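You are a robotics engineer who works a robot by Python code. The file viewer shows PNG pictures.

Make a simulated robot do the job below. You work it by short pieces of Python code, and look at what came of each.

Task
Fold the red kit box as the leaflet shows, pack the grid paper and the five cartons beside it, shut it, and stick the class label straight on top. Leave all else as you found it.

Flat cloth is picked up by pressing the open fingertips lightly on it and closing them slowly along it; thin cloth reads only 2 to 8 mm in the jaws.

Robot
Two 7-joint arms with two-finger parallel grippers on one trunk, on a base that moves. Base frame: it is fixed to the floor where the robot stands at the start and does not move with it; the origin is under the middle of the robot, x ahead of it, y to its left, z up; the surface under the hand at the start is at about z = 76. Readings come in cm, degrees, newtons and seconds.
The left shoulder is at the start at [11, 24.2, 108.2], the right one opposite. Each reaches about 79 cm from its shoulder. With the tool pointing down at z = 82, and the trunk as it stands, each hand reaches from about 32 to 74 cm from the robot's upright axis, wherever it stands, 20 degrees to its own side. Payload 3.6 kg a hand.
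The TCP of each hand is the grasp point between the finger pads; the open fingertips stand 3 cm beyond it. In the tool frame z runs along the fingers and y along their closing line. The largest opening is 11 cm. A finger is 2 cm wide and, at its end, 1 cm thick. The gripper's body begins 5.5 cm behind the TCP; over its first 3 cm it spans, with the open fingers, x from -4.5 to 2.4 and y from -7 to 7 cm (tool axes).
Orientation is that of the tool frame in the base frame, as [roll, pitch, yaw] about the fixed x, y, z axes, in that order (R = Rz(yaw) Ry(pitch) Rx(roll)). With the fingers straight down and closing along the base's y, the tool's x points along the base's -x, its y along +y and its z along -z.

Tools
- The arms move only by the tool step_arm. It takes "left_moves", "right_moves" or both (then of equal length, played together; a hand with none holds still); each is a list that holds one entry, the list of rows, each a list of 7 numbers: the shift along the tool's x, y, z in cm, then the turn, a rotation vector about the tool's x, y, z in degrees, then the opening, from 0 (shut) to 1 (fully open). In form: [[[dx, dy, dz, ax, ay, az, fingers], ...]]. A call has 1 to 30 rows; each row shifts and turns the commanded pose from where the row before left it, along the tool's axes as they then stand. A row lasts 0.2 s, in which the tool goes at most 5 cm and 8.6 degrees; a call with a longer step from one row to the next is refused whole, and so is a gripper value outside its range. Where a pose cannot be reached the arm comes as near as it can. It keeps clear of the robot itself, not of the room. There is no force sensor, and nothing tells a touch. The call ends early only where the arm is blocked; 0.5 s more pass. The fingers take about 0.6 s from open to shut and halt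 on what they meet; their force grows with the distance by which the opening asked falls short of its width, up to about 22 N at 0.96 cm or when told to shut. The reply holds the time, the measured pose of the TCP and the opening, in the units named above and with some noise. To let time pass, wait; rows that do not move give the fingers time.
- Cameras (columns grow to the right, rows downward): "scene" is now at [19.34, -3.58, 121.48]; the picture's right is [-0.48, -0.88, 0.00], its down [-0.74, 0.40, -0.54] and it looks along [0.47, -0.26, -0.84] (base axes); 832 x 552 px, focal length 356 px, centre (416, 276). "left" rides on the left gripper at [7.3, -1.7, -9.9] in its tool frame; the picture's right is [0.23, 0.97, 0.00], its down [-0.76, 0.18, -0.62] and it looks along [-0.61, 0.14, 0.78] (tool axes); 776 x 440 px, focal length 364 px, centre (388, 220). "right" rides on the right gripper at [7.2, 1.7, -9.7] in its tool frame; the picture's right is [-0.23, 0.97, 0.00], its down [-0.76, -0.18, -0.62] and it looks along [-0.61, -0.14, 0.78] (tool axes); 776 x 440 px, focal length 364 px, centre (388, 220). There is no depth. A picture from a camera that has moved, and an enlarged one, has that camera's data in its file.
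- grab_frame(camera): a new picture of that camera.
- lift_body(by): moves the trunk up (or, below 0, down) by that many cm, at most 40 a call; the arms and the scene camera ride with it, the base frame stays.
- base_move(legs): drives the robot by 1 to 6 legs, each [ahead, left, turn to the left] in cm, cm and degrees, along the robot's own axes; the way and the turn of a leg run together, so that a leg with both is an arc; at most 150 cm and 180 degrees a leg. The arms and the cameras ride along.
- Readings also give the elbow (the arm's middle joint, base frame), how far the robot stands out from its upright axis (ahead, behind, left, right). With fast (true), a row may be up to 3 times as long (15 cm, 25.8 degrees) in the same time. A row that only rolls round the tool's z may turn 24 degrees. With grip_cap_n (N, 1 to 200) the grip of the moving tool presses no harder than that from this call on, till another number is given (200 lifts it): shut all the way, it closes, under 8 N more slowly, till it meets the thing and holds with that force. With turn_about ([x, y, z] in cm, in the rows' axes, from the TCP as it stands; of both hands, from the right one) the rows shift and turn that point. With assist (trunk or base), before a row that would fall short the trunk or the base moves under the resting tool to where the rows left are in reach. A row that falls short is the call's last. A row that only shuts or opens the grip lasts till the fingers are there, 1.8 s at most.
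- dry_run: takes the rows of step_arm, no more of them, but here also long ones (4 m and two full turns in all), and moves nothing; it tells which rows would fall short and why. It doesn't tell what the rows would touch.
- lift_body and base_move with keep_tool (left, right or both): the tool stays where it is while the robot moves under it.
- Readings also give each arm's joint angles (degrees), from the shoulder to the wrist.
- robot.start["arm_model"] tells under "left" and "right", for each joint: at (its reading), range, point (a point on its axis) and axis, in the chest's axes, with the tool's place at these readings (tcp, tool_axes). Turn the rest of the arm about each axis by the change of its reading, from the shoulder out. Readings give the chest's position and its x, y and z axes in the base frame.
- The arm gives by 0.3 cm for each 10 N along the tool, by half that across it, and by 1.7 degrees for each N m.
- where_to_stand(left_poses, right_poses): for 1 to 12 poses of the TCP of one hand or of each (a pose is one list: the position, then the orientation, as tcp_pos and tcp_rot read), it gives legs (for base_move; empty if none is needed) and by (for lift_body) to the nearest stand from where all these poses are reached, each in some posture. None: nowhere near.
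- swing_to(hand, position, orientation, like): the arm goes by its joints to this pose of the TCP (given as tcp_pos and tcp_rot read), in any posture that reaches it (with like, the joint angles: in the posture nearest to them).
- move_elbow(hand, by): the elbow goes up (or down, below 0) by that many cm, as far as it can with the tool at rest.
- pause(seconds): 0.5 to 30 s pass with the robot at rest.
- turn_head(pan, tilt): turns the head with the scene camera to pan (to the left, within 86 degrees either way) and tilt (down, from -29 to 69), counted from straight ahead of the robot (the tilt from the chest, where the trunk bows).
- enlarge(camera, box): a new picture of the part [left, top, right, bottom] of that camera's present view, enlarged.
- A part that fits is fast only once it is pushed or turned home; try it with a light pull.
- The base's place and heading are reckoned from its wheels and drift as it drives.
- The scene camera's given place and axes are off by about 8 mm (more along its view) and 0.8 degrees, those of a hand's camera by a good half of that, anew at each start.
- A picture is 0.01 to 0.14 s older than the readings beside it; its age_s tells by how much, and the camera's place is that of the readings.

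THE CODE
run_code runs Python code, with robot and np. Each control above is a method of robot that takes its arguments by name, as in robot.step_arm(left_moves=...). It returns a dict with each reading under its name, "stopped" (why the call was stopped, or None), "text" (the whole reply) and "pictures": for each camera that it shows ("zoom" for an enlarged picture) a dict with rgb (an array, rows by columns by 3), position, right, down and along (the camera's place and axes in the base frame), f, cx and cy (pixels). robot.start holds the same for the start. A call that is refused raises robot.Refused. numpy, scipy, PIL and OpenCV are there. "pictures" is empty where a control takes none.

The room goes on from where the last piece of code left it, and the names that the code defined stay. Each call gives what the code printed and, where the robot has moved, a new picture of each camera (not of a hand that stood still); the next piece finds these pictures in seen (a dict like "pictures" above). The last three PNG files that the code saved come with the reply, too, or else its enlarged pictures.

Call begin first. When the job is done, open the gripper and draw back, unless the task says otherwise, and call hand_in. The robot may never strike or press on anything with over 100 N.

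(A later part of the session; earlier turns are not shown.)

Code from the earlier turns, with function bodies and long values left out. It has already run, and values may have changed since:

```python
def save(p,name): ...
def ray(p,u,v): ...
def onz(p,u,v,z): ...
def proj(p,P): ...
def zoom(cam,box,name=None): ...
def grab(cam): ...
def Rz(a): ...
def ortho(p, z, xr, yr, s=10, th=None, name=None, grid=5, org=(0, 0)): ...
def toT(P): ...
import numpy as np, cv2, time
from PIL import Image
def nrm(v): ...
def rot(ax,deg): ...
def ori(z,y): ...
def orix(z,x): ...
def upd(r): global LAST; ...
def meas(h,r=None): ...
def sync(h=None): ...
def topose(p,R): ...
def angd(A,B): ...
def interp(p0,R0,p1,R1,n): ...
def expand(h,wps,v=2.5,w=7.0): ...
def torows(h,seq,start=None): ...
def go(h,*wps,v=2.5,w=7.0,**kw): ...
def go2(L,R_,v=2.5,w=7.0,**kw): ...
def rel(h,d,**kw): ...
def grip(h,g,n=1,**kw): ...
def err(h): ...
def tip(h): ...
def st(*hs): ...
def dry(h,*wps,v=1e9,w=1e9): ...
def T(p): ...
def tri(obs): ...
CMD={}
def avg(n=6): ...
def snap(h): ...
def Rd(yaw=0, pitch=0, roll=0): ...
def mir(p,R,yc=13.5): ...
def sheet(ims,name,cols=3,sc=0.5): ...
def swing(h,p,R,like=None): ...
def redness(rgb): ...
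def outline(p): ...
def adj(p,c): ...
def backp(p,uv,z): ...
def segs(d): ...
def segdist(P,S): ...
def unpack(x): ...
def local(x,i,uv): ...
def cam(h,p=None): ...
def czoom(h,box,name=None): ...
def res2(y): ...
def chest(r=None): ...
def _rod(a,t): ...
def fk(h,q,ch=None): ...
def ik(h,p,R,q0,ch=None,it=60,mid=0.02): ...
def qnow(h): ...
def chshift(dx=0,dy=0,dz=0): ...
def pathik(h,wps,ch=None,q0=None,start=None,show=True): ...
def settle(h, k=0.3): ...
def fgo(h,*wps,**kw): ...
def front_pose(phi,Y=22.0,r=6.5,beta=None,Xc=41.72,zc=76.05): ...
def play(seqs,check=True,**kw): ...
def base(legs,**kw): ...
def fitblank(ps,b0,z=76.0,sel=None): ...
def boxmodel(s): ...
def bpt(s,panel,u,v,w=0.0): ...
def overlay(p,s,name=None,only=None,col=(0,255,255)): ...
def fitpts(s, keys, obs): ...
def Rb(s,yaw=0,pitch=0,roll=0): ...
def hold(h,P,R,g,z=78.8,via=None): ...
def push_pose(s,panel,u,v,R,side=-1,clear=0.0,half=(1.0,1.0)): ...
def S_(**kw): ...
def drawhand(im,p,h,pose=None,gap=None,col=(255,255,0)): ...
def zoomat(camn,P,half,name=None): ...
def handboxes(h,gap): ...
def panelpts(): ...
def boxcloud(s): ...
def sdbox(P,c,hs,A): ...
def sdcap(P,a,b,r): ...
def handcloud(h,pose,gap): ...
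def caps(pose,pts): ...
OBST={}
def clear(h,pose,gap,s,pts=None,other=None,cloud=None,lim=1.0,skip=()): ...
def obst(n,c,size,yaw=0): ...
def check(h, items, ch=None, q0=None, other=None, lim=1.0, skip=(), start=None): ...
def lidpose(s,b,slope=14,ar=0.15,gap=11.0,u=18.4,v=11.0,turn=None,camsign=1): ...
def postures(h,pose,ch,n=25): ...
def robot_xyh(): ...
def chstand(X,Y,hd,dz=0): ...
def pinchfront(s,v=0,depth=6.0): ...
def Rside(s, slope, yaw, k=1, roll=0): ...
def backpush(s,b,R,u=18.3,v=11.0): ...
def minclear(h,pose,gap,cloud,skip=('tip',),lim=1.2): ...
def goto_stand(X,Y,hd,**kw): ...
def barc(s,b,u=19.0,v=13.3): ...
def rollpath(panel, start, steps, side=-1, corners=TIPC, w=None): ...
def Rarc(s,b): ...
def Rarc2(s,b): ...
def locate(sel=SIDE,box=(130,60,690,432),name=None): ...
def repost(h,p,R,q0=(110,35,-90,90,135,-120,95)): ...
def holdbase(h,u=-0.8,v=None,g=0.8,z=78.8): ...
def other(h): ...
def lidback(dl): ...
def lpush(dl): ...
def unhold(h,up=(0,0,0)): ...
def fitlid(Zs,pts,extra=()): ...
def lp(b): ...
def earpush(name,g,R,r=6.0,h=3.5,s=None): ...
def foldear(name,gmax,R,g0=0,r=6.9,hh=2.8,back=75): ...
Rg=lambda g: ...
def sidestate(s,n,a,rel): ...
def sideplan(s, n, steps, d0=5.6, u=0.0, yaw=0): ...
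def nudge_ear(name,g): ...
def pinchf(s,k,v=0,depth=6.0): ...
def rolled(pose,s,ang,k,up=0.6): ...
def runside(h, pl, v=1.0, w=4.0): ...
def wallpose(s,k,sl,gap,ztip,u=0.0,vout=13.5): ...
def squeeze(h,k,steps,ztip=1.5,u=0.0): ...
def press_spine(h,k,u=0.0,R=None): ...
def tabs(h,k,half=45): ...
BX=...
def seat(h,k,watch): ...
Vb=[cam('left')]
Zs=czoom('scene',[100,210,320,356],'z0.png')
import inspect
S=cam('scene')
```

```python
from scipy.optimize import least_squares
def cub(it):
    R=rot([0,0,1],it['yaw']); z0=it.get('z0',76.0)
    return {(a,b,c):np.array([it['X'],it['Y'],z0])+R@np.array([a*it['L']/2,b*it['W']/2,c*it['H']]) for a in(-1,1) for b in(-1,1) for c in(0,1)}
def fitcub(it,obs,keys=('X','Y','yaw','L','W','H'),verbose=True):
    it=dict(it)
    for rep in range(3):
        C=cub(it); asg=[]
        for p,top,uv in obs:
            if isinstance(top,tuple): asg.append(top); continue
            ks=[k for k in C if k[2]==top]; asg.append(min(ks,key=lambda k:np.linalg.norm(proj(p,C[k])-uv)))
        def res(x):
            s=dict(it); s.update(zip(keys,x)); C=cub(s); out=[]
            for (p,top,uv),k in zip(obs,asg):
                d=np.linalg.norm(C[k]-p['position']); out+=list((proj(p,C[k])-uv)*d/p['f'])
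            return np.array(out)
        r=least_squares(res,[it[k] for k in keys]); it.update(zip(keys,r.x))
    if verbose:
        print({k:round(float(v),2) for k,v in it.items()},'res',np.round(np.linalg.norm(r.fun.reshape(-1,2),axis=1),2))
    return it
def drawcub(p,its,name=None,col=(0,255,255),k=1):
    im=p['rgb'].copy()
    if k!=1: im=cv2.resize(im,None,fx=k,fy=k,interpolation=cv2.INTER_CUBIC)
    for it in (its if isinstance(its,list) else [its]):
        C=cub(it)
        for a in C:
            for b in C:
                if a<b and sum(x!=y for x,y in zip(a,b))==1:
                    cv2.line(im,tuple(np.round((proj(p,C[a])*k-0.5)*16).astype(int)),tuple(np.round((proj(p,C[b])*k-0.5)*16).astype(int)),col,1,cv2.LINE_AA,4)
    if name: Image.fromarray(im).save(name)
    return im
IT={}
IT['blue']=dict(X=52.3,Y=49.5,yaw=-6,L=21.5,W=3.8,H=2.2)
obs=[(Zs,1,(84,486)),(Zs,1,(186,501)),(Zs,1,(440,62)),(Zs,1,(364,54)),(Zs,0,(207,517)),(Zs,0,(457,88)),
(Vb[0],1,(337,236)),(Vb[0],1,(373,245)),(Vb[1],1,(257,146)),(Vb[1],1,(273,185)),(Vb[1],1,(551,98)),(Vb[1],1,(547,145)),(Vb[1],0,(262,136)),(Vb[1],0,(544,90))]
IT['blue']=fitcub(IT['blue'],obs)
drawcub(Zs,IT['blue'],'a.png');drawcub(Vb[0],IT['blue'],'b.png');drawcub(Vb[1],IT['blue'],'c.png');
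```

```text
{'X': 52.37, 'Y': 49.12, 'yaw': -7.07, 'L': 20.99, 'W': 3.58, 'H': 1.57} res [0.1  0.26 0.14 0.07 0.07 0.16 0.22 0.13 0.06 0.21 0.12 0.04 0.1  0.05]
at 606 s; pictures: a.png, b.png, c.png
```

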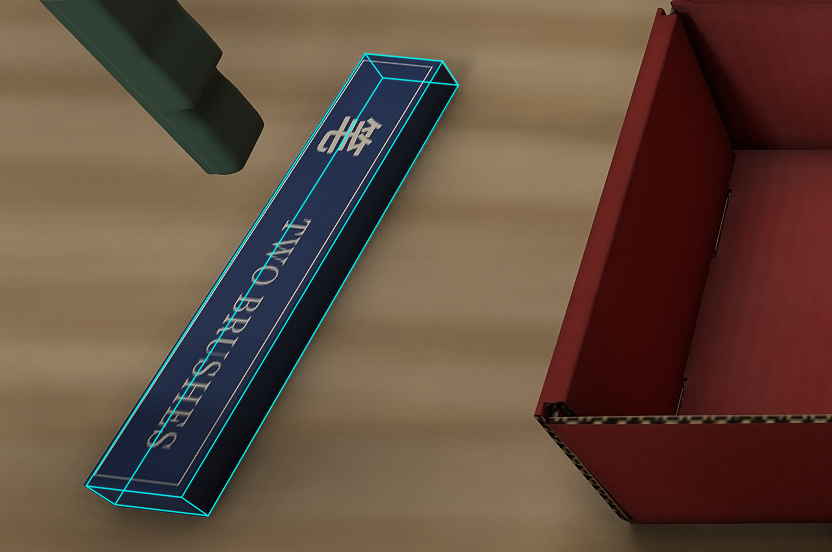

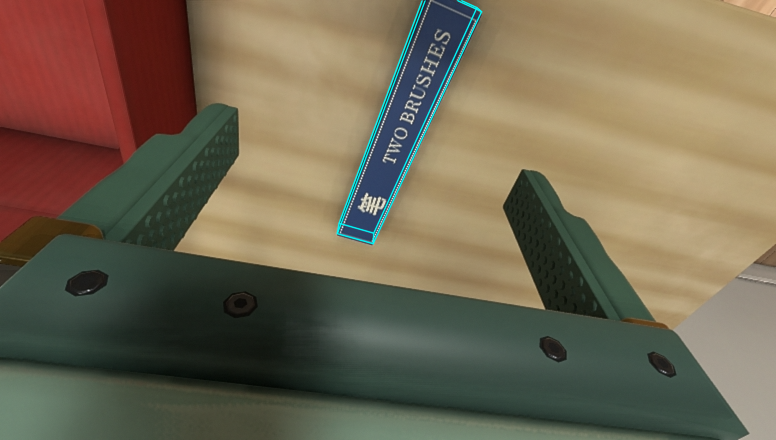

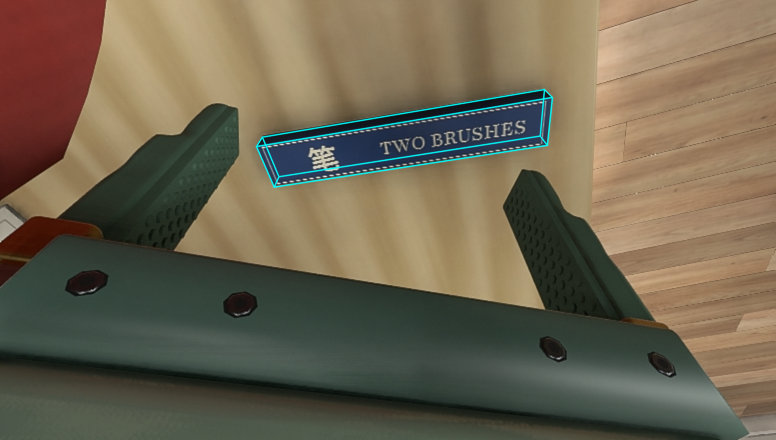

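```python
print(LAST['stands out'],LAST['trunk travel left (down, up)'],LAST['chest position'],LAST['chest axes'])
Zg=zoomat('scene',(74,-13,77),70,'a.png')
Zk=zoomat('scene',(90,-32,77),70,'b.png')
Zp=zoomat('scene',(98,-16,77),70,'c.png')
print(LAST['text'][:1500])
```

```text
[58.8, 31.2, 55.9, 55.4] [-20.0, 56.3] [13.2, 9.47, 108.74] [[0.9094, -0.3311, -0.2517], [0.3421, 0.9397, -0.0001], [0.2366, -0.086, 0.9678]]
clock: 605.7
left_tcp_pos: [64.08, 23.51, 92.13]
left_tcp_rot: [179.9, 0.0, -140.3]
left_finger_gap: 10.95
left_joint angles: [116.5, 57.5, -100.2, 103.5, 130.3, -107.4, 139.4]
left_elbow: [49.28, 48.3, 111.65]
right_tcp_pos: [35.94, -23.49, 98.04]
right_tcp_rot: [-180.0, 0.0, 160.2]
right_finger_gap: 10.97
right_joint angles: [140.8, 55.6, -113.5, 126.9, 141.6, -101.6, 97.5]
right_elbow: [13.71, -41.93, 118.98]
left joints allow a turn about the tool's z of: [340.0, -50.0]
trunk travel left (down, up): [-20.0, 56.3]
robot x, y, heading: [3.97, 12.44, -19.9]
stands out: [58.8, 31.2, 55.9, 55.4]
chest position: [13.2, 9.47, 108.74]
chest axes: [[0.9094, -0.3311, -0.2517], [0.3421, 0.9397, -0.0001], [0.2366, -0.086, 0.9678]]
head pan, tilt: [0.1, 55.0]
at 606 s; pictures: a.png, b.png, c.png
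```

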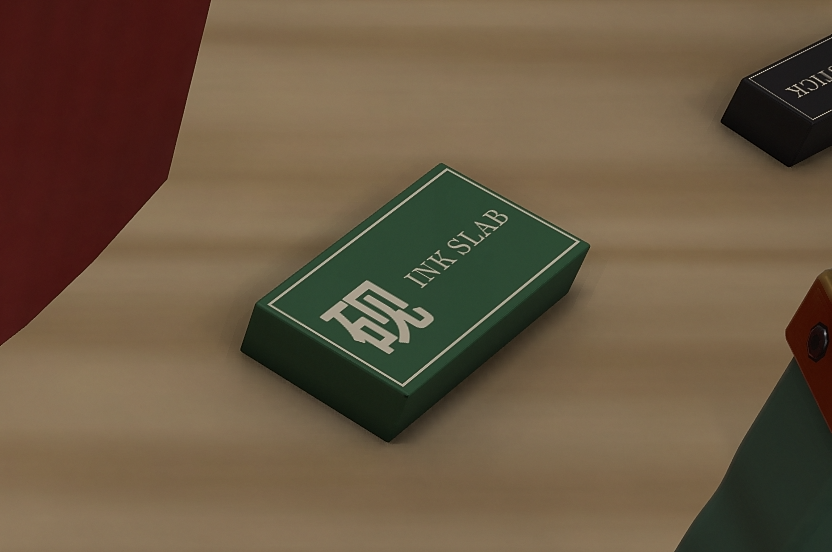

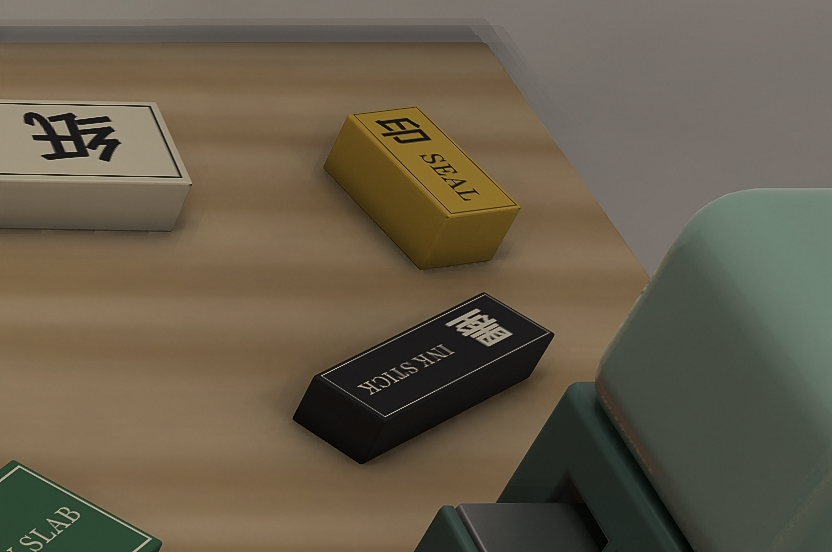

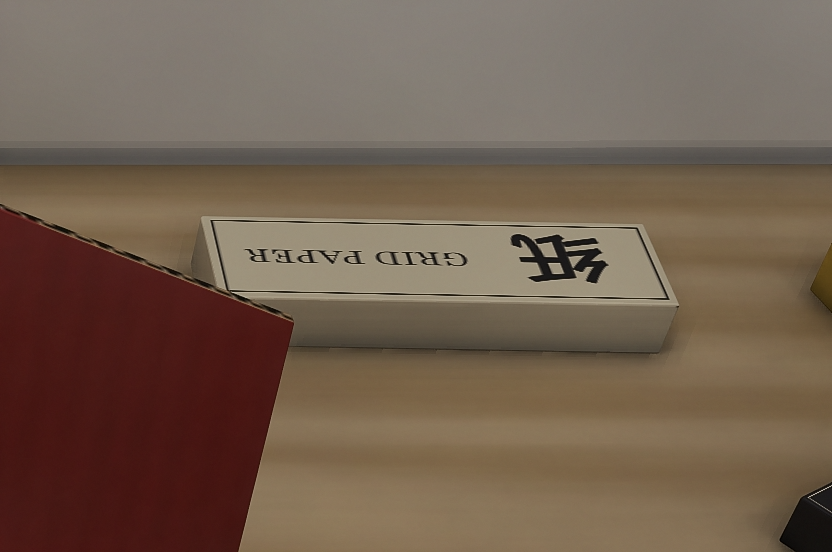

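```python
IT['green']=dict(X=74,Y=-13,yaw=-45,L=10.5,W=5.3,H=2.6)
IT['black']=dict(X=84,Y=-30,yaw=-55,L=9,W=3,H=2)
IT['yellow']=dict(X=96,Y=-34,yaw=10,L=8,W=3.3,H=3)
IT['paper']=dict(X=97,Y=-16,yaw=-90,L=17,W=6,H=2.5)
# corner keys: (along L, along W, top)
IT['green']=fitcub(IT['green'],[(Zg,(-1,1,1),(256,303)),(Zg,(1,1,1),(442,162)),(Zg,(1,-1,1),(591,245)),(Zg,(-1,-1,1),(407,397)),(Zg,(-1,1,0),(240,350)),(Zg,(-1,-1,0),(389,443)),(Zg,(1,-1,0),(569,291))])
IT['black']=fitcub(IT['black'],[(Zk,(-1,1,1),(315,375)),(Zk,(1,1,1),(484,291)),(Zk,(1,-1,1),(555,334)),(Zk,(-1,-1,1),(384,420)),(Zk,(-1,1,0),(292,419)),(Zk,(-1,-1,0),(361,464)),(Zk,(1,-1,0),(529,377))])
IT['yellow']=fitcub(IT['yellow'],[(Zk,(1,1,1),(349,113)),(Zk,(1,-1,1),(417,106)),(Zk,(-1,-1,1),(521,208)),(Zk,(-1,1,1),(449,216)),(Zk,(1,1,0),(323,168)),(Zk,(-1,1,0),(421,270)),(Zk,(-1,-1,0),(491,261))])
IT['paper']=fitcub(IT['paper'],[(Zp,(-1,1,1),(201,216)),(Zp,(1,1,1),(644,224)),(Zp,(1,-1,1),(679,305)),(Zp,(1,-1,0),(658,353)),(Zp,(-1,1,0),(190,266))])
drawcub(Zk,list(IT.values()),'a.png');drawcub(Zp,list(IT.values()),'b.png');
```

```text
{'X': 73.22, 'Y': -12.72, 'yaw': -46.96, 'L': 9.98, 'W': 5.54, 'H': 1.87} res [0.03 0.02 0.02 0.03 0.   0.03 0.01]
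{'X': 84.52, 'Y': -30.34, 'yaw': -57.32, 'L': 8.91, 'W': 2.91, 'H': 1.74} res [0.02 0.02 0.02 0.04 0.02 0.02 0.02]
{'X': 95.79, 'Y': -33.93, 'yaw': 12.05, 'L': 6.96, 'W': 2.87, 'H': 2.15} res [0.04 0.02 0.03 0.03 0.04 0.03 0.02]
{'X': 97.49, 'Y': -16.31, 'yaw': -91.64, 'L': 16.92, 'W': 5.44, 'H': 1.98} res [0.01 0.03 0.04 0.03 0.02]
at 606 s; pictures: a.png, b.png
```

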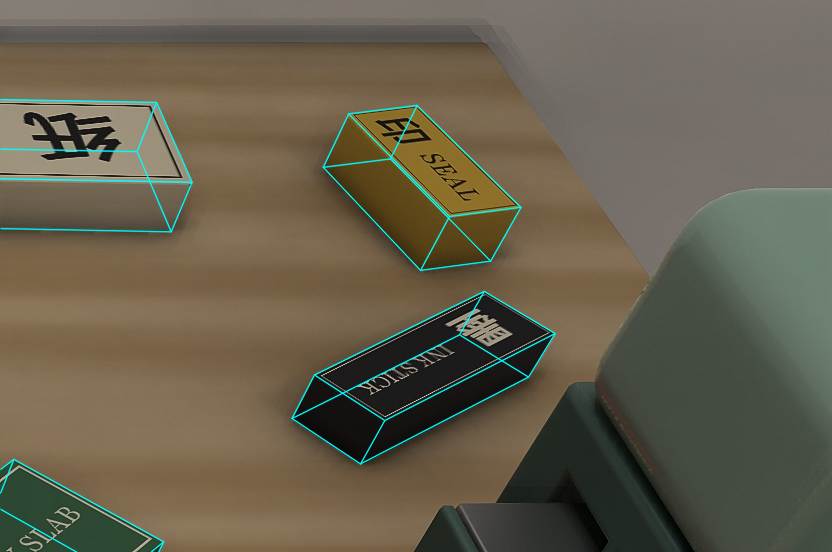

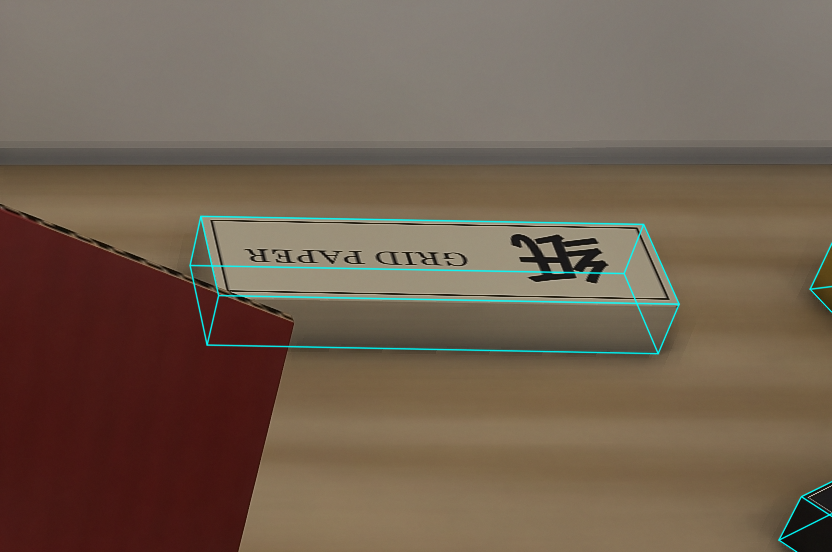

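```python
b=IT['blue']; Rbl=Rd(b['yaw'])
fgo('left',(np.array([b['X'],b['Y'],90.]),Rbl,7.0/11))
fgo('left',(np.array([b['X'],b['Y'],84.]),Rbl,7.0/11))
st('left')
V=cam('left'); drawcub(V,b,'a.png')
Zb=zoomat('scene',(51,20,82),150)
overlay(Zb,BX,'b.png');
```

```text
left tcp [52.37 49.07 83.95] z [ 0.  0. -1.] y [0.13 0.99 0.  ] gap 7.0 err [ 0.   -0.03 -0.03] [ 0.06 -0.08 -0.09] q [96.1, 62.7, -88.2, 99.4, 117.1, -102.5, 61.6] elb [ 27.61  63.69 105.76]
at 609 s; pictures: scene, left, a.png, b.png
```

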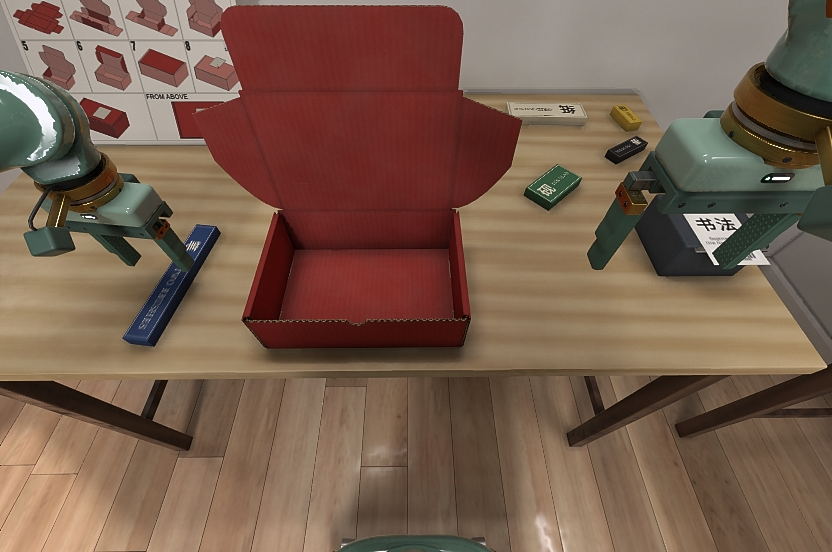

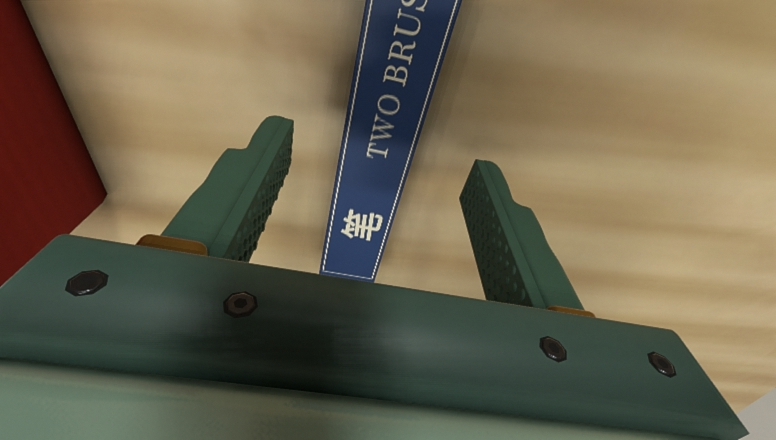

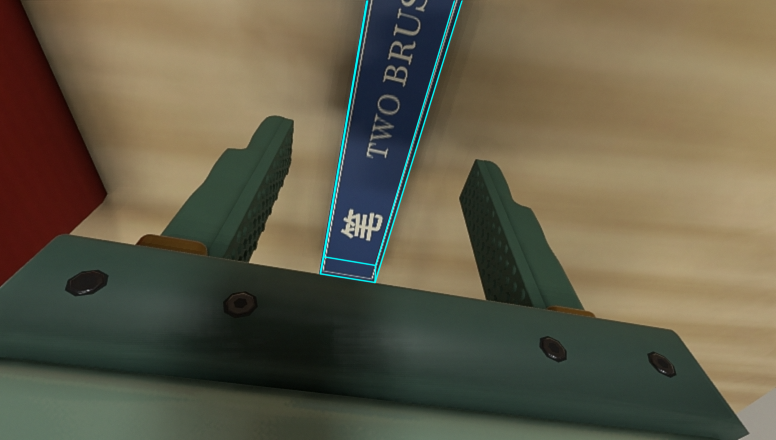

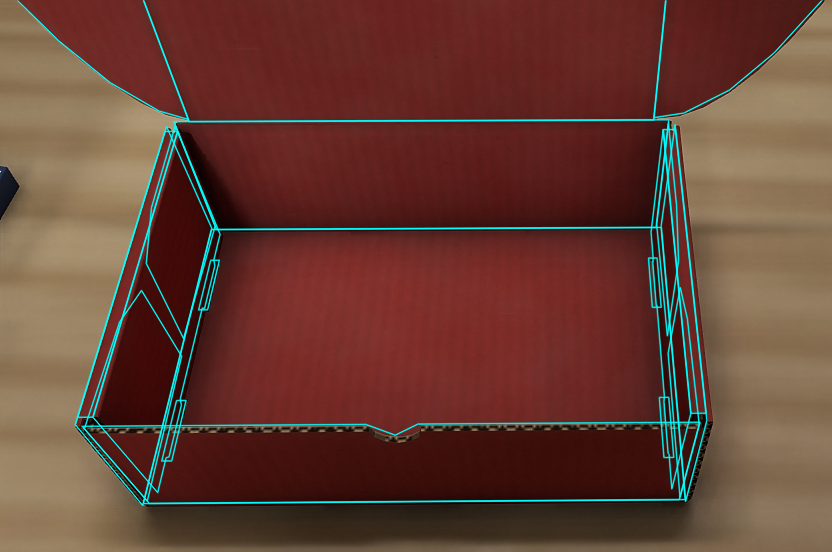

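```python
def bxy(u,v,z): return np.array([BX['X'],BX['Y'],0])+rot([0,0,1],BX['yaw'])@np.array([u,v,z])
BX['Y']=20.0
Rpl=Rb(BX,-90)
check('left',[('hi',(bxy(1.5,29,92),Rpl),3.6,BX),('over',(bxy(1.5,0,92),Rpl),3.6,BX),('down',(bxy(1.5,0,79.6),Rpl),5,BX),('push',(bxy(2.3,0,79.6),Rpl),3,BX)],other=other('right'),skip=('blue',))
go('left',(np.array([b['X'],b['Y'],79.3]),Rbl,6.5/11),v=1.5)
grip('left',0.0,2,grip_cap_n=12); st('left')
go('left',(np.array([b['X'],b['Y'],84.]),Rbl),v=1.5); st('left')
```

```text
hi [51.6 49.  92. ] ik 0.0 mg 34 [ 100   64  -79  102  130 -120  -10] elb [ 27  64 107] {'tip+:Omotor': 0.18, 'tip+:Orail': 0.27, 'tip+:Ohouse': 0.67, 'fin+:Omotor': -0.18, 'fin+:Orail': 0.05, 'fin+:Ohouse': 0.21, 'tip-:Orail': 0.31, 'tip-:Ohouse': -0.05, 'fin-:Oflange': -0.37, 'fin-:Omount': -0.5, 'fin-:Orail': 0.32, 'fin-:Ohouse': -0.09, 'slide:Oflange': 0.44, 'slide:Omount': -0.55, 'rail:Oflange': -0.06, 'rail:Omount': -0.44, 'motor:Oflange': -1.03, 'motor:Omount': 0.95, 'house:Oflange': 0.04, 'motor:Owrist': -2.57, 'wrist:Owrist': -1.71, 'fore:Owrist': -1.31, 'house:Ofore': -4.3, 'wrist:Ofore': -1.44, 'fore:Ofore': -7.33, 'elbow:Ofore': -8.83, 'upper:Ofore': -8.33, 'fore:Oelbow': -8.83, 'elbow:Oelbow': -10.33, 'upper:Oelbow': -9.83, 'fore:Oupper': -8.33, 'elbow:Oupper': -9.83, 'upper:Oupper': -11.0}
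over [51.8 20.  92. ] ik 0.0 mg 34 [ 108   23  -90   96  130 -111   20] elb [ 41  47 110] {'elbow:Ofore': -0.39, 'upper:Ofore': 0.11, 'upper:Oupper': -11.0}
down [51.8 20.  79.6] ik 0.0 mg 45 [  92   22  -91   94  110 -102   15] elb [ 40  46 102] {'tip+:base': 0.33, 'tip-:base': 0.33, 'fore:Omount': 0.98, 'elbow:Omount': -0.48, 'upper:Omount': 0.02, 'tip+:table': 0.6, 'fore:Ofore': -0.35, 'elbow:Ofore': -1.85, 'upper:Ofore': -1.35, 'upper:Oupper': -11.0}
push [52.6 20.  79.6] ik 0.0 mg 44 [  92   21  -91   91  110 -103   13] elb [ 40  46 102] {'tip+:base': 0.33, 'tip-:base': 0.33, 'rail:lid': 0.89, 'fore:Omount': 0.94, 'elbow:Omount': -0.54, 'upper:Omount': -0.04, 'tip+:table': 0.6, 'fore:Ofore': -0.08, 'elbow:Ofore': -1.58, 'upper:Ofore': -1.08, 'upper:Oupper': -11.0}
left tcp [52.31 49.25 79.3 ] z [-0.  0. -1.] y [ 0.13  0.99 -0.  ] gap 3.53 err [-0.06  0.13  0.  ] [ 0.02  0.2  -0.13] q [90.0, 61.4, -88.4, 97.1, 110.6, -95.7, 58.0] elb [ 27.5   63.46 103.96]
left tcp [52.39 48.97 84.13] z [ 0.  0. -1.] y [0.12 0.99 0.  ] gap 3.53 err [ 0.02 -0.15  0.13] [ 0.1  -0.01 -0.03] q [95.7, 62.7, -87.4, 99.4, 117.4, -103.2, 62.0] elb [ 27.41  63.65 105.97]
at 614 s; pictures: scene, left
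```

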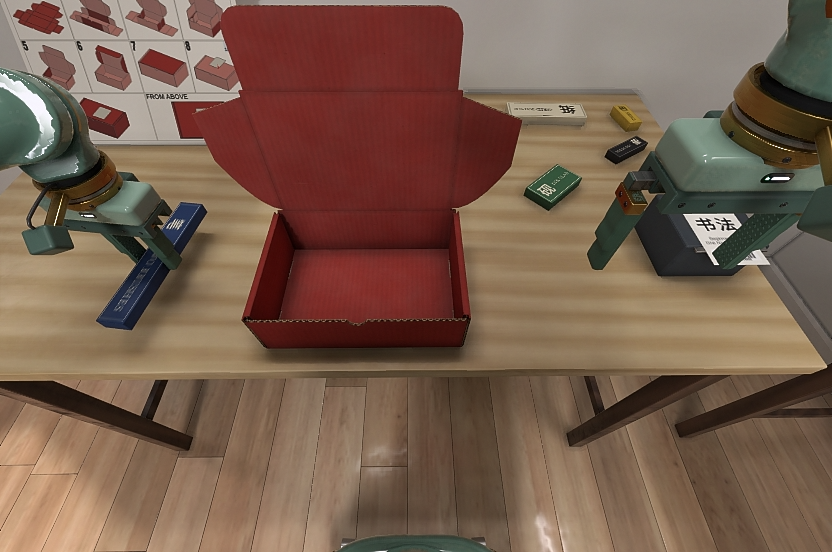

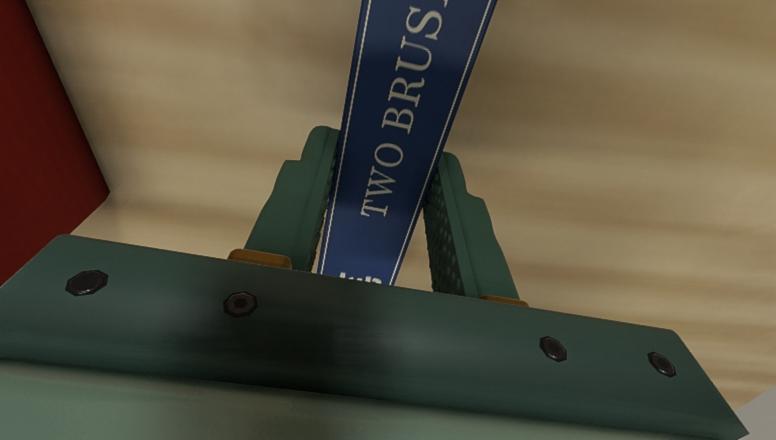

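```python
fgo('left',(np.array([b['X']-2,b['Y'],91.]),Rbl),(bxy(0,29,91),Rpl),(bxy(0,0,91),Rpl),(bxy(1.5,0,89),Rpl),v=2.0,w=7)
st('left')
Z=zoomat('scene',(51,20,85),150,'a.png')
held=dict(IT['blue'],X=CMD['left'][0][0],Y=CMD['left'][0][1],yaw=-89.6,z0=89-3.3)
drawcub(Z,held,'b.png');
```

```text
left tcp [51.93 20.09 89.05] z [-0.  0. -1.] y [ 1.    0.01 -0.  ] gap 3.53 err [0.11 0.06 0.03] [ 0.14  0.07 -0.07] q [101.3, 22.5, -86.2, 95.9, 124.9, -113.9, 21.3] elb [ 40.75  46.77 106.77]
at 621 s; pictures: scene, left, a.png, b.png
```

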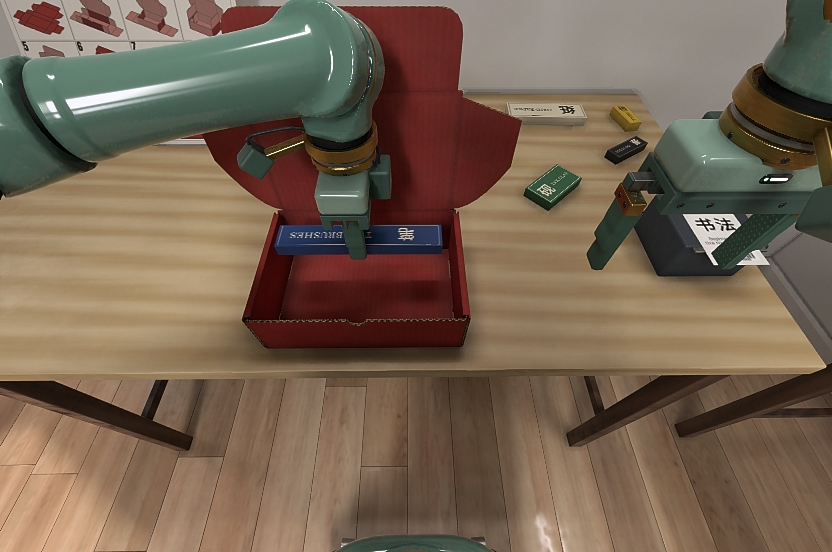

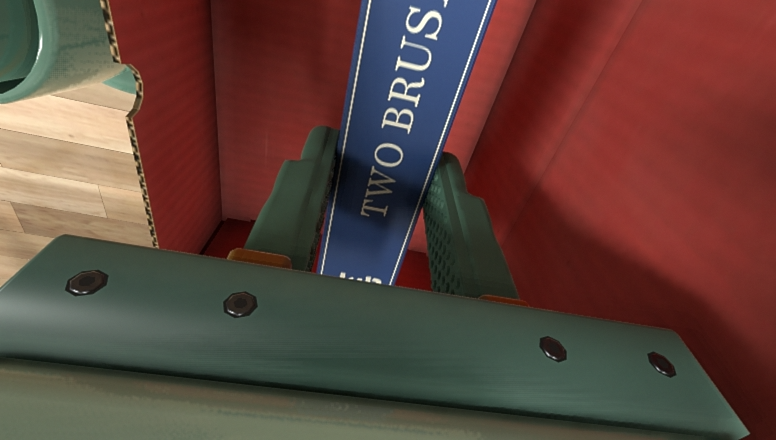

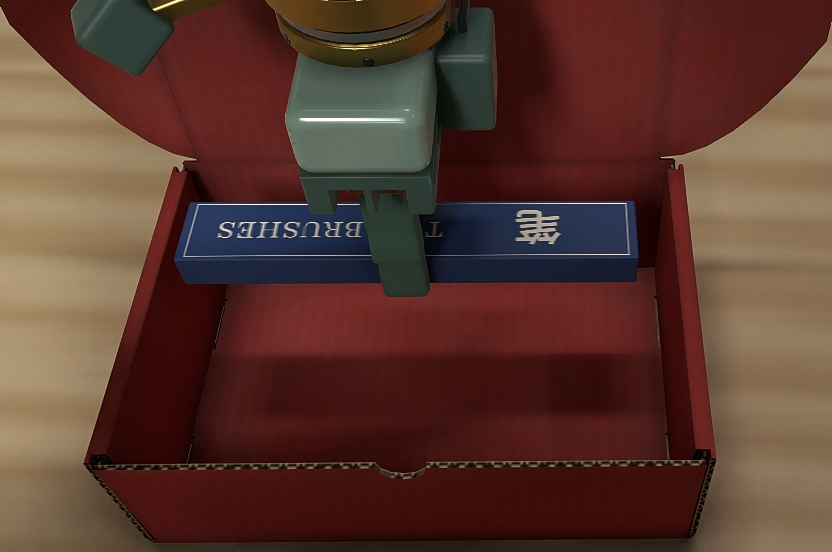

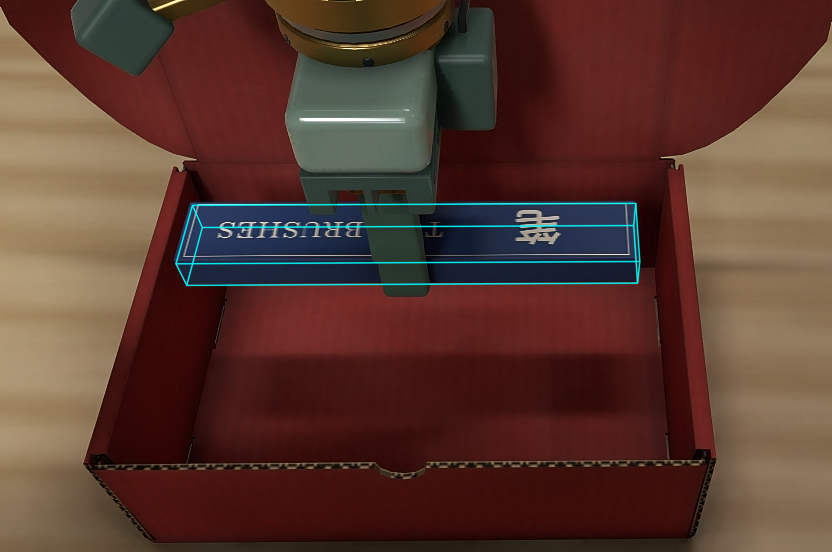

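```python
R0=Rb(BX,0)
check('left',[('a',(bxy(-2,0,82.5),Rpl),5.5,BX),('b',(bxy(-2,0,82.5),Rb(BX,-45)),7,BX),('c',(bxy(-2,0,79.7),R0),9,BX),('d',(bxy(3.6,0,79.7),R0),9,BX)],other=other('left'),skip=('blue',))
go('left',(bxy(1.5,0,81),Rpl),v=1.5); go('left',(bxy(1.5,0,79.6),Rpl),v=0.7)
grip('left',5.5/11,2); st('left')
go('left',(bxy(1.5,0,82.7),Rpl),v=1.5)
fgo('left',(bxy(-2,0,82.7),Rpl),(bxy(-2,0,82.7),R0,9/11),v=1.5)
Z=zoomat('scene',(51,20,82),150,'a.png')
```

```text
a [48.3 20.  82.5] ik 0.0 mg 41 [  93   24  -89  103  114 -108   24] elb [ 40  48 103] {}
b [48.3 20.  82.5] ik 0.0 mg 41 [  98   24  -95  103  114 -101   67] elb [ 40  48 105] {}
c [48.3 20.  79.7] ik 0.0 mg 42 [ 97  24 -99 102 110 -96 109] elb [ 40  47 104] {'tip+:base': 0.43, 'tip-:base': 0.43, 'tip+:table': 0.7}
d [53.9 20.  79.7] ik 0.0 mg 43 [ 95  20 -95  88 112 -98  99] elb [ 41  45 103] {'tip+:base': 0.43, 'tip-:base': 0.43, 'motor:lid': 0.99, 'tip+:table': 0.7}
left tcp [51.78 20.08 79.52] z [-0.  0. -1.] y [ 1.    0.01 -0.  ] gap 5.55 err [ 0.01  0.07 -0.08] [ 0.2  0.2 -0.1] q [88.9, 21.5, -86.5, 93.1, 109.8, -107.7, 16.2] elb [ 39.73  46.36 100.13]
at 629 s; pictures: scene, left, a.png
```

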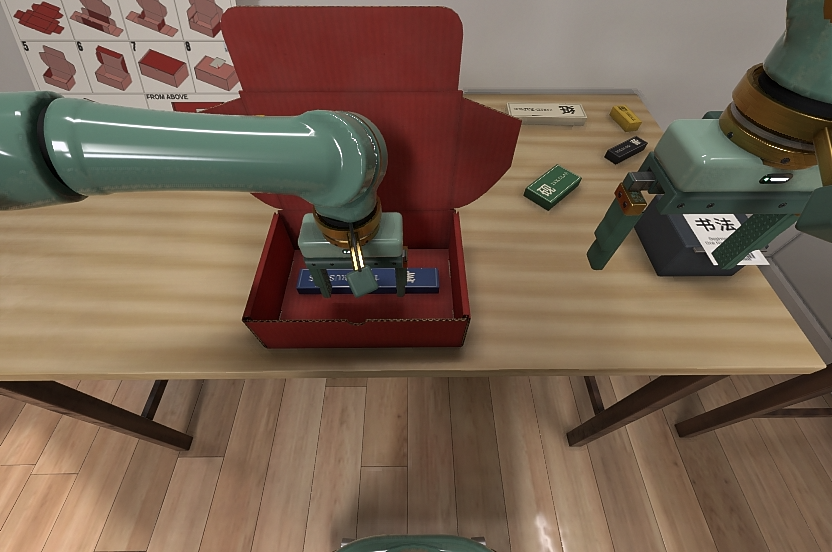

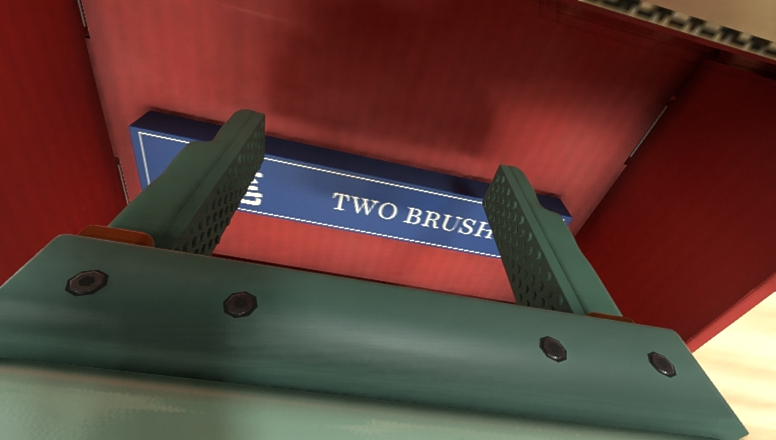

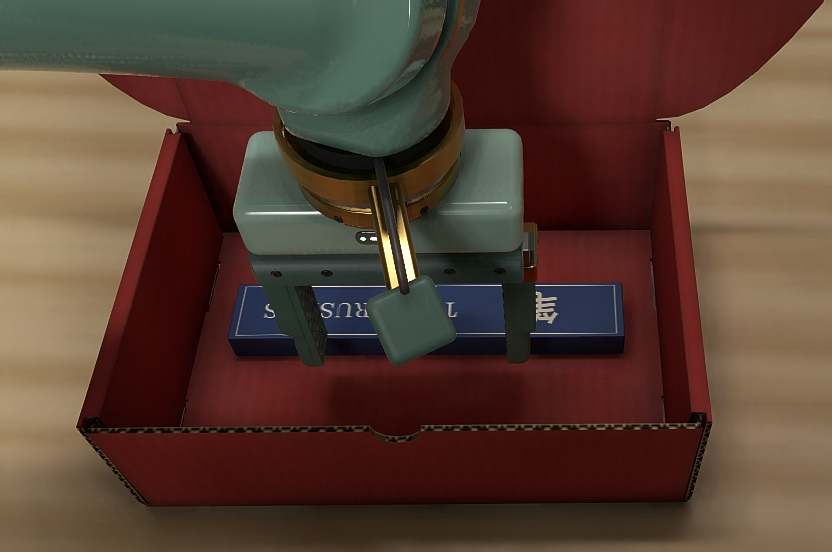

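```python
go('left',(bxy(-2,0,79.75),R0),v=1.2)
go('left',(bxy(3.5,0,79.75),R0),v=0.6); st('left')
go('left',(bxy(2.0,0,79.9),R0),(bxy(0,0,90),R0),v=2.0)
fgo('left',(bxy(-2,14,94),R0),(np.array([46,46,96.]),R0,1.0))
Z=zoomat('scene',(51,20,82),150,'a.png')
IT['blue'].update(X=bxy(6.3,0,0)[0],Y=20.05,yaw=-89.6,z0=76.27)
q=dict(Z); q['rgb']=drawcub(Z,IT['blue'],col=(255,255,0)); overlay(q,BX,'b.png');
```

```text
left tcp [53.81 19.84 79.77] z [-0.  0. -1.] y [-0.01  1.    0.  ] gap 9.04 err [ 0.04 -0.18  0.02] [0.1 0.1 0.1] q [97.7, 19.6, -97.5, 87.7, 112.9, -96.0, 98.6] elb [ 41.27  44.99 104.12]
at 637 s; pictures: scene, left, a.png, b.png
```

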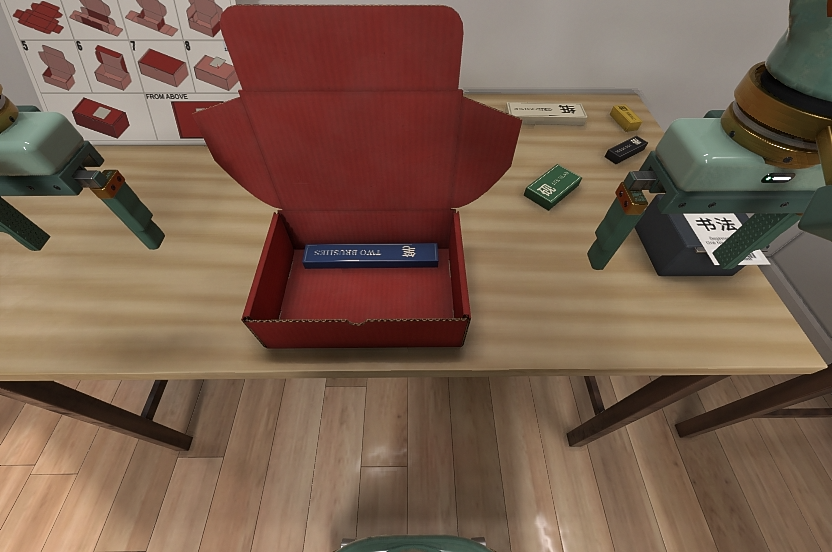

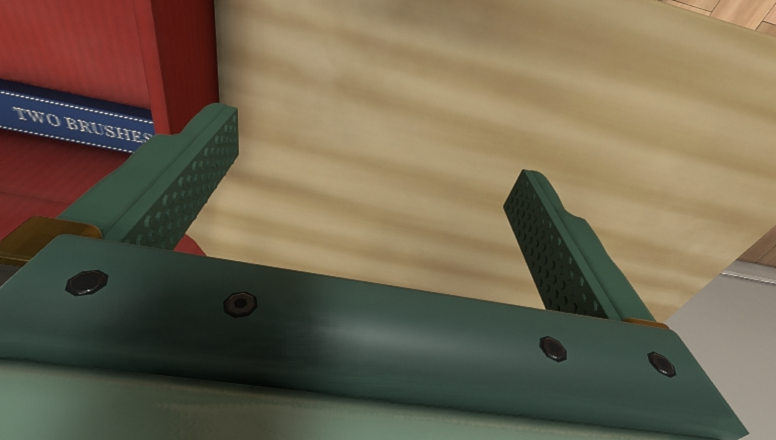

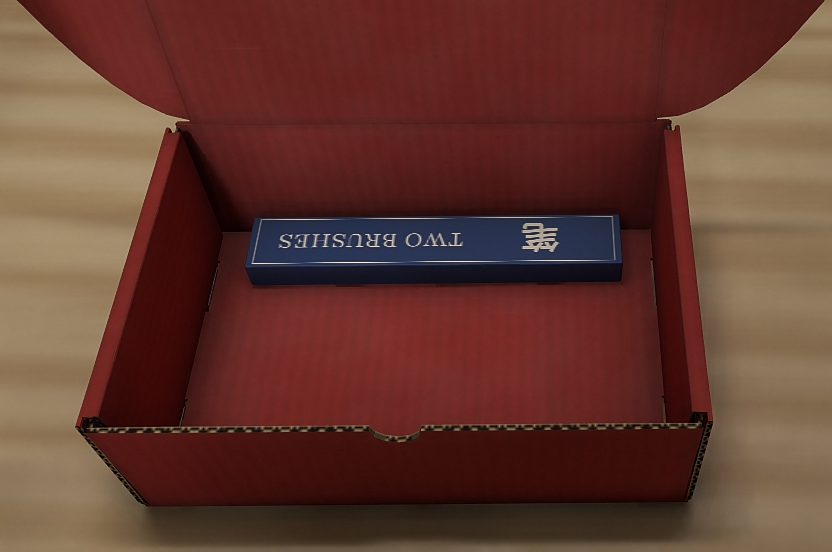

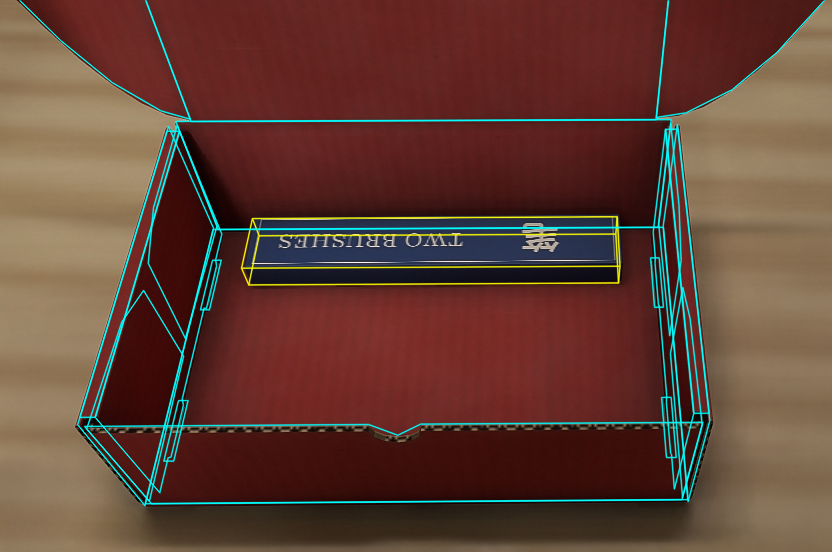

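```python
for k in ('blue',): OBST.pop(k,None)
print(onz(S,570,446,0),onz(S,190,450,0),onz(S,416,535,25))
Rl=Rd(-140,20)
print(dry('left',(np.array([36,48,96.]),Rd(-140)),(np.array([33,48,96.]),Rl)))
fgo('left',(np.array([38,48,96.]),Rd(-140)),(np.array([33,48,96.]),Rl),w=8)
st('left')
VL=cam('left'); save(VL,'a.png')
```

```text
[ 41.87 -35.63   0.  ] [40.99 82.57  0.  ] [19.89 12.75 25.  ]
every row is in reach
left tcp [33.16 47.91 96.15] z [-0.26 -0.22 -0.94] y [ 0.64 -0.77  0.  ] gap 11.01 err [ 0.11 -0.06  0.11] [-0.06 -0.14 -0.16] q [102.3, 88.1, -75.2, 128.8, 163.7, -127.8, -49.3] elb [ 14.7   68.19 108.64]
at 641 s; pictures: scene, left, a.png
```

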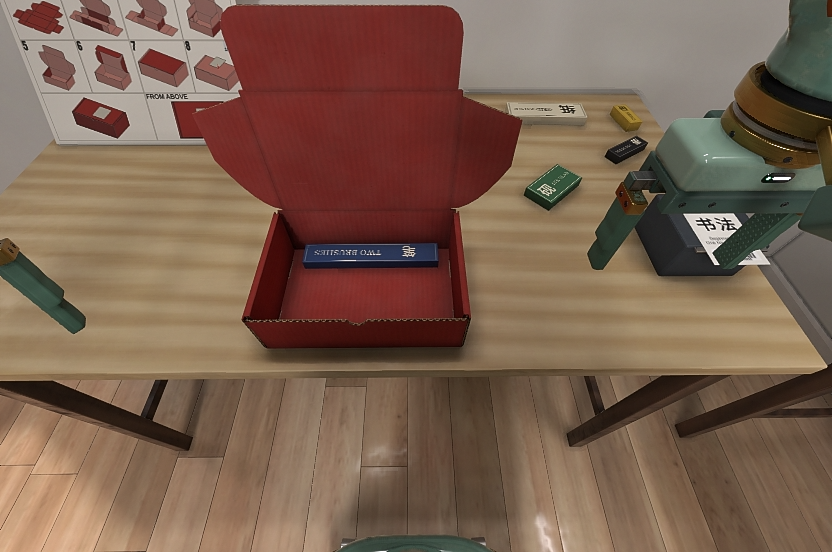

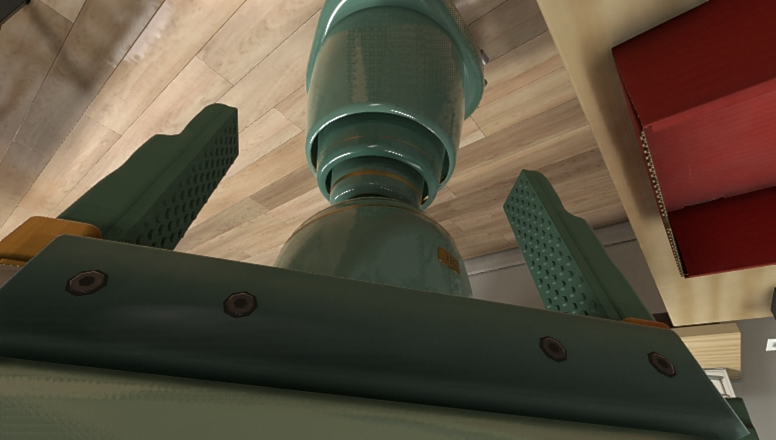

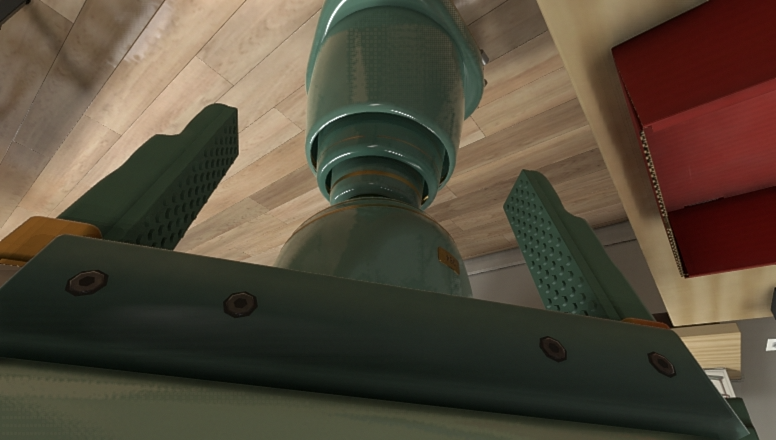

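```python
ax=np.array(robot_xyh()[:2])
def tang(p,u,v):
    o,d=ray(p,u,v); t=((ax-o[:2])@d[:2])/(d[:2]@d[:2]); P=o+d*t
    return P.round(1),round(float(np.cross(d[:2]/np.linalg.norm(d[:2]),P[:2]-ax)),1)
for uv in [(305,150),(457,165),(318,175),(441,188),(331,190),(425,200),(290,238),(455,230),(277,265),(468,270),(472,295),(307,70),(484,95),(480,60)]:
    print(uv,tang(VL,*uv))
print(onz(S,416,535,10),onz(S,416,535,20),onz(S,416,535,30))
```

```text
(305, 150) (array([-8.4, 26. , 54.5]), -15.2)
(457, 165) (array([13.7,  5.6, 53.9]), 16.1)
(318, 175) (array([-7.2, 22.6, 59. ]), -11.7)
(441, 188) (array([10.5,  6.4, 58.9]), 12.9)
(331, 190) (array([-5.8, 19.9, 61.4]), -8.6)
(425, 200) (array([ 7.6,  7.6, 61.4]), 9.8)
(290, 238) (array([-8. , 24.7, 73.8]), -13.8)
(455, 230) (array([13. ,  5.7, 68.9]), 15.4)
(277, 265) (array([-8.3, 25.6, 79.2]), -14.7)
(468, 270) (array([15. ,  5.4, 76.9]), 17.3)
(472, 295) (array([15.4,  5.3, 81.3]), 17.7)
(307, 70) (array([-9.3, 30.2, 33.5]), -19.3)
(484, 95) (array([20.4,  5. , 36.8]), 22.4)
(480, 60) (array([20.2,  5. , 24.2]), 22.3)
[19.64 12.68 10.  ] [19.8  12.73 20.  ] [19.97 12.77 30.  ]
at 641 s; pictures: none, as the robot has not moved
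```

```python
fgo('left',(np.array([36,48,96.]),Rd(-140)),(np.array([40,48,96.]),Rd(0)),w=8)
def P3(it,z): return np.array([it['X'],it['Y'],z])
tests={'green':(P3(IT['green'],79.3),Rd(-47)),'black':(P3(IT['black'],79.3),Rd(-57)),'yel':(P3(IT['yellow'],79.3),Rd(12)),'yel10':(P3(IT['yellow'],79.3),Rd(12,10)),
'pap+':(P3(IT['paper'],79.3),Rd(88.4)),'pap-':(P3(IT['paper'],79.3),Rd(-91.6)),'wt':(np.array([102,14,80.5]),Rd(20,40)),'box0':(bxy(-1.3,0,79.6),Rd(0)),'box0L':(bxy(-1.3,8,79.6),Rd(0)),'box0R':(bxy(-1.3,-8,79.6),Rd(0)),'box90':(bxy(-3,0,81.6),Rd(90)),'boxhi':(bxy(-3,-5,92),Rd(0))}
q0=qnow('right')
for stand in [(16,-8,0),(16,-8,20),(16,-8,35),(16,-5,45),(16,0,45),(16,-8,55)]:
    ch=chstand(*stand); out=[]
    for k,(p,R) in tests.items():
        q,e,mg,pts=ik('right',p,R,(100,35,-90,90,120,-100,95),ch=ch,it=80) if 'ch' in inspect.signature(ik).parameters else None
        out.append(f"{k}:{e:.1f}/{mg:.0f}")
    print(stand,' '.join(out))
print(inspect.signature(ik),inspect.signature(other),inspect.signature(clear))
```

```text
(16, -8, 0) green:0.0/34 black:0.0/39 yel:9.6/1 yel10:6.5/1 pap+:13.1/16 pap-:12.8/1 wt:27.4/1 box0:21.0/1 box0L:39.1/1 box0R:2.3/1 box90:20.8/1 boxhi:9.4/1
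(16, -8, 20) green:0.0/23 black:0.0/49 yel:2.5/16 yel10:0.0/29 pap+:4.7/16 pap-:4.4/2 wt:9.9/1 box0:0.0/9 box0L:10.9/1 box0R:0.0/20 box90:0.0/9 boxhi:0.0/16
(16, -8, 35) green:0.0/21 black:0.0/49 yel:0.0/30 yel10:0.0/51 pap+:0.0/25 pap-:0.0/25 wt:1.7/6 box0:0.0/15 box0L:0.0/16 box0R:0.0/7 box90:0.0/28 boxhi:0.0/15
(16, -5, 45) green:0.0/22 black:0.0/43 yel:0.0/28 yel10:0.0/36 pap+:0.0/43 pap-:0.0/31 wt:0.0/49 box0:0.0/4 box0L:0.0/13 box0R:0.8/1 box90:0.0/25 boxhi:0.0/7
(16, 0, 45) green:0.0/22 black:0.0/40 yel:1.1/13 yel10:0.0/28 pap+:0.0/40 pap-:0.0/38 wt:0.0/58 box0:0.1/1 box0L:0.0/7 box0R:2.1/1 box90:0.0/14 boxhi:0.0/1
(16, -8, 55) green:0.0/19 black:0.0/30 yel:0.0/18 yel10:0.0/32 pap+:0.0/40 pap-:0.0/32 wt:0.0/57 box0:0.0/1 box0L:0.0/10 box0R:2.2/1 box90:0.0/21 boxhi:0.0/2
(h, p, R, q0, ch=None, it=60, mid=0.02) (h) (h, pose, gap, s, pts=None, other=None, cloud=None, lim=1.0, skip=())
at 646 s; pictures: scene, left
```

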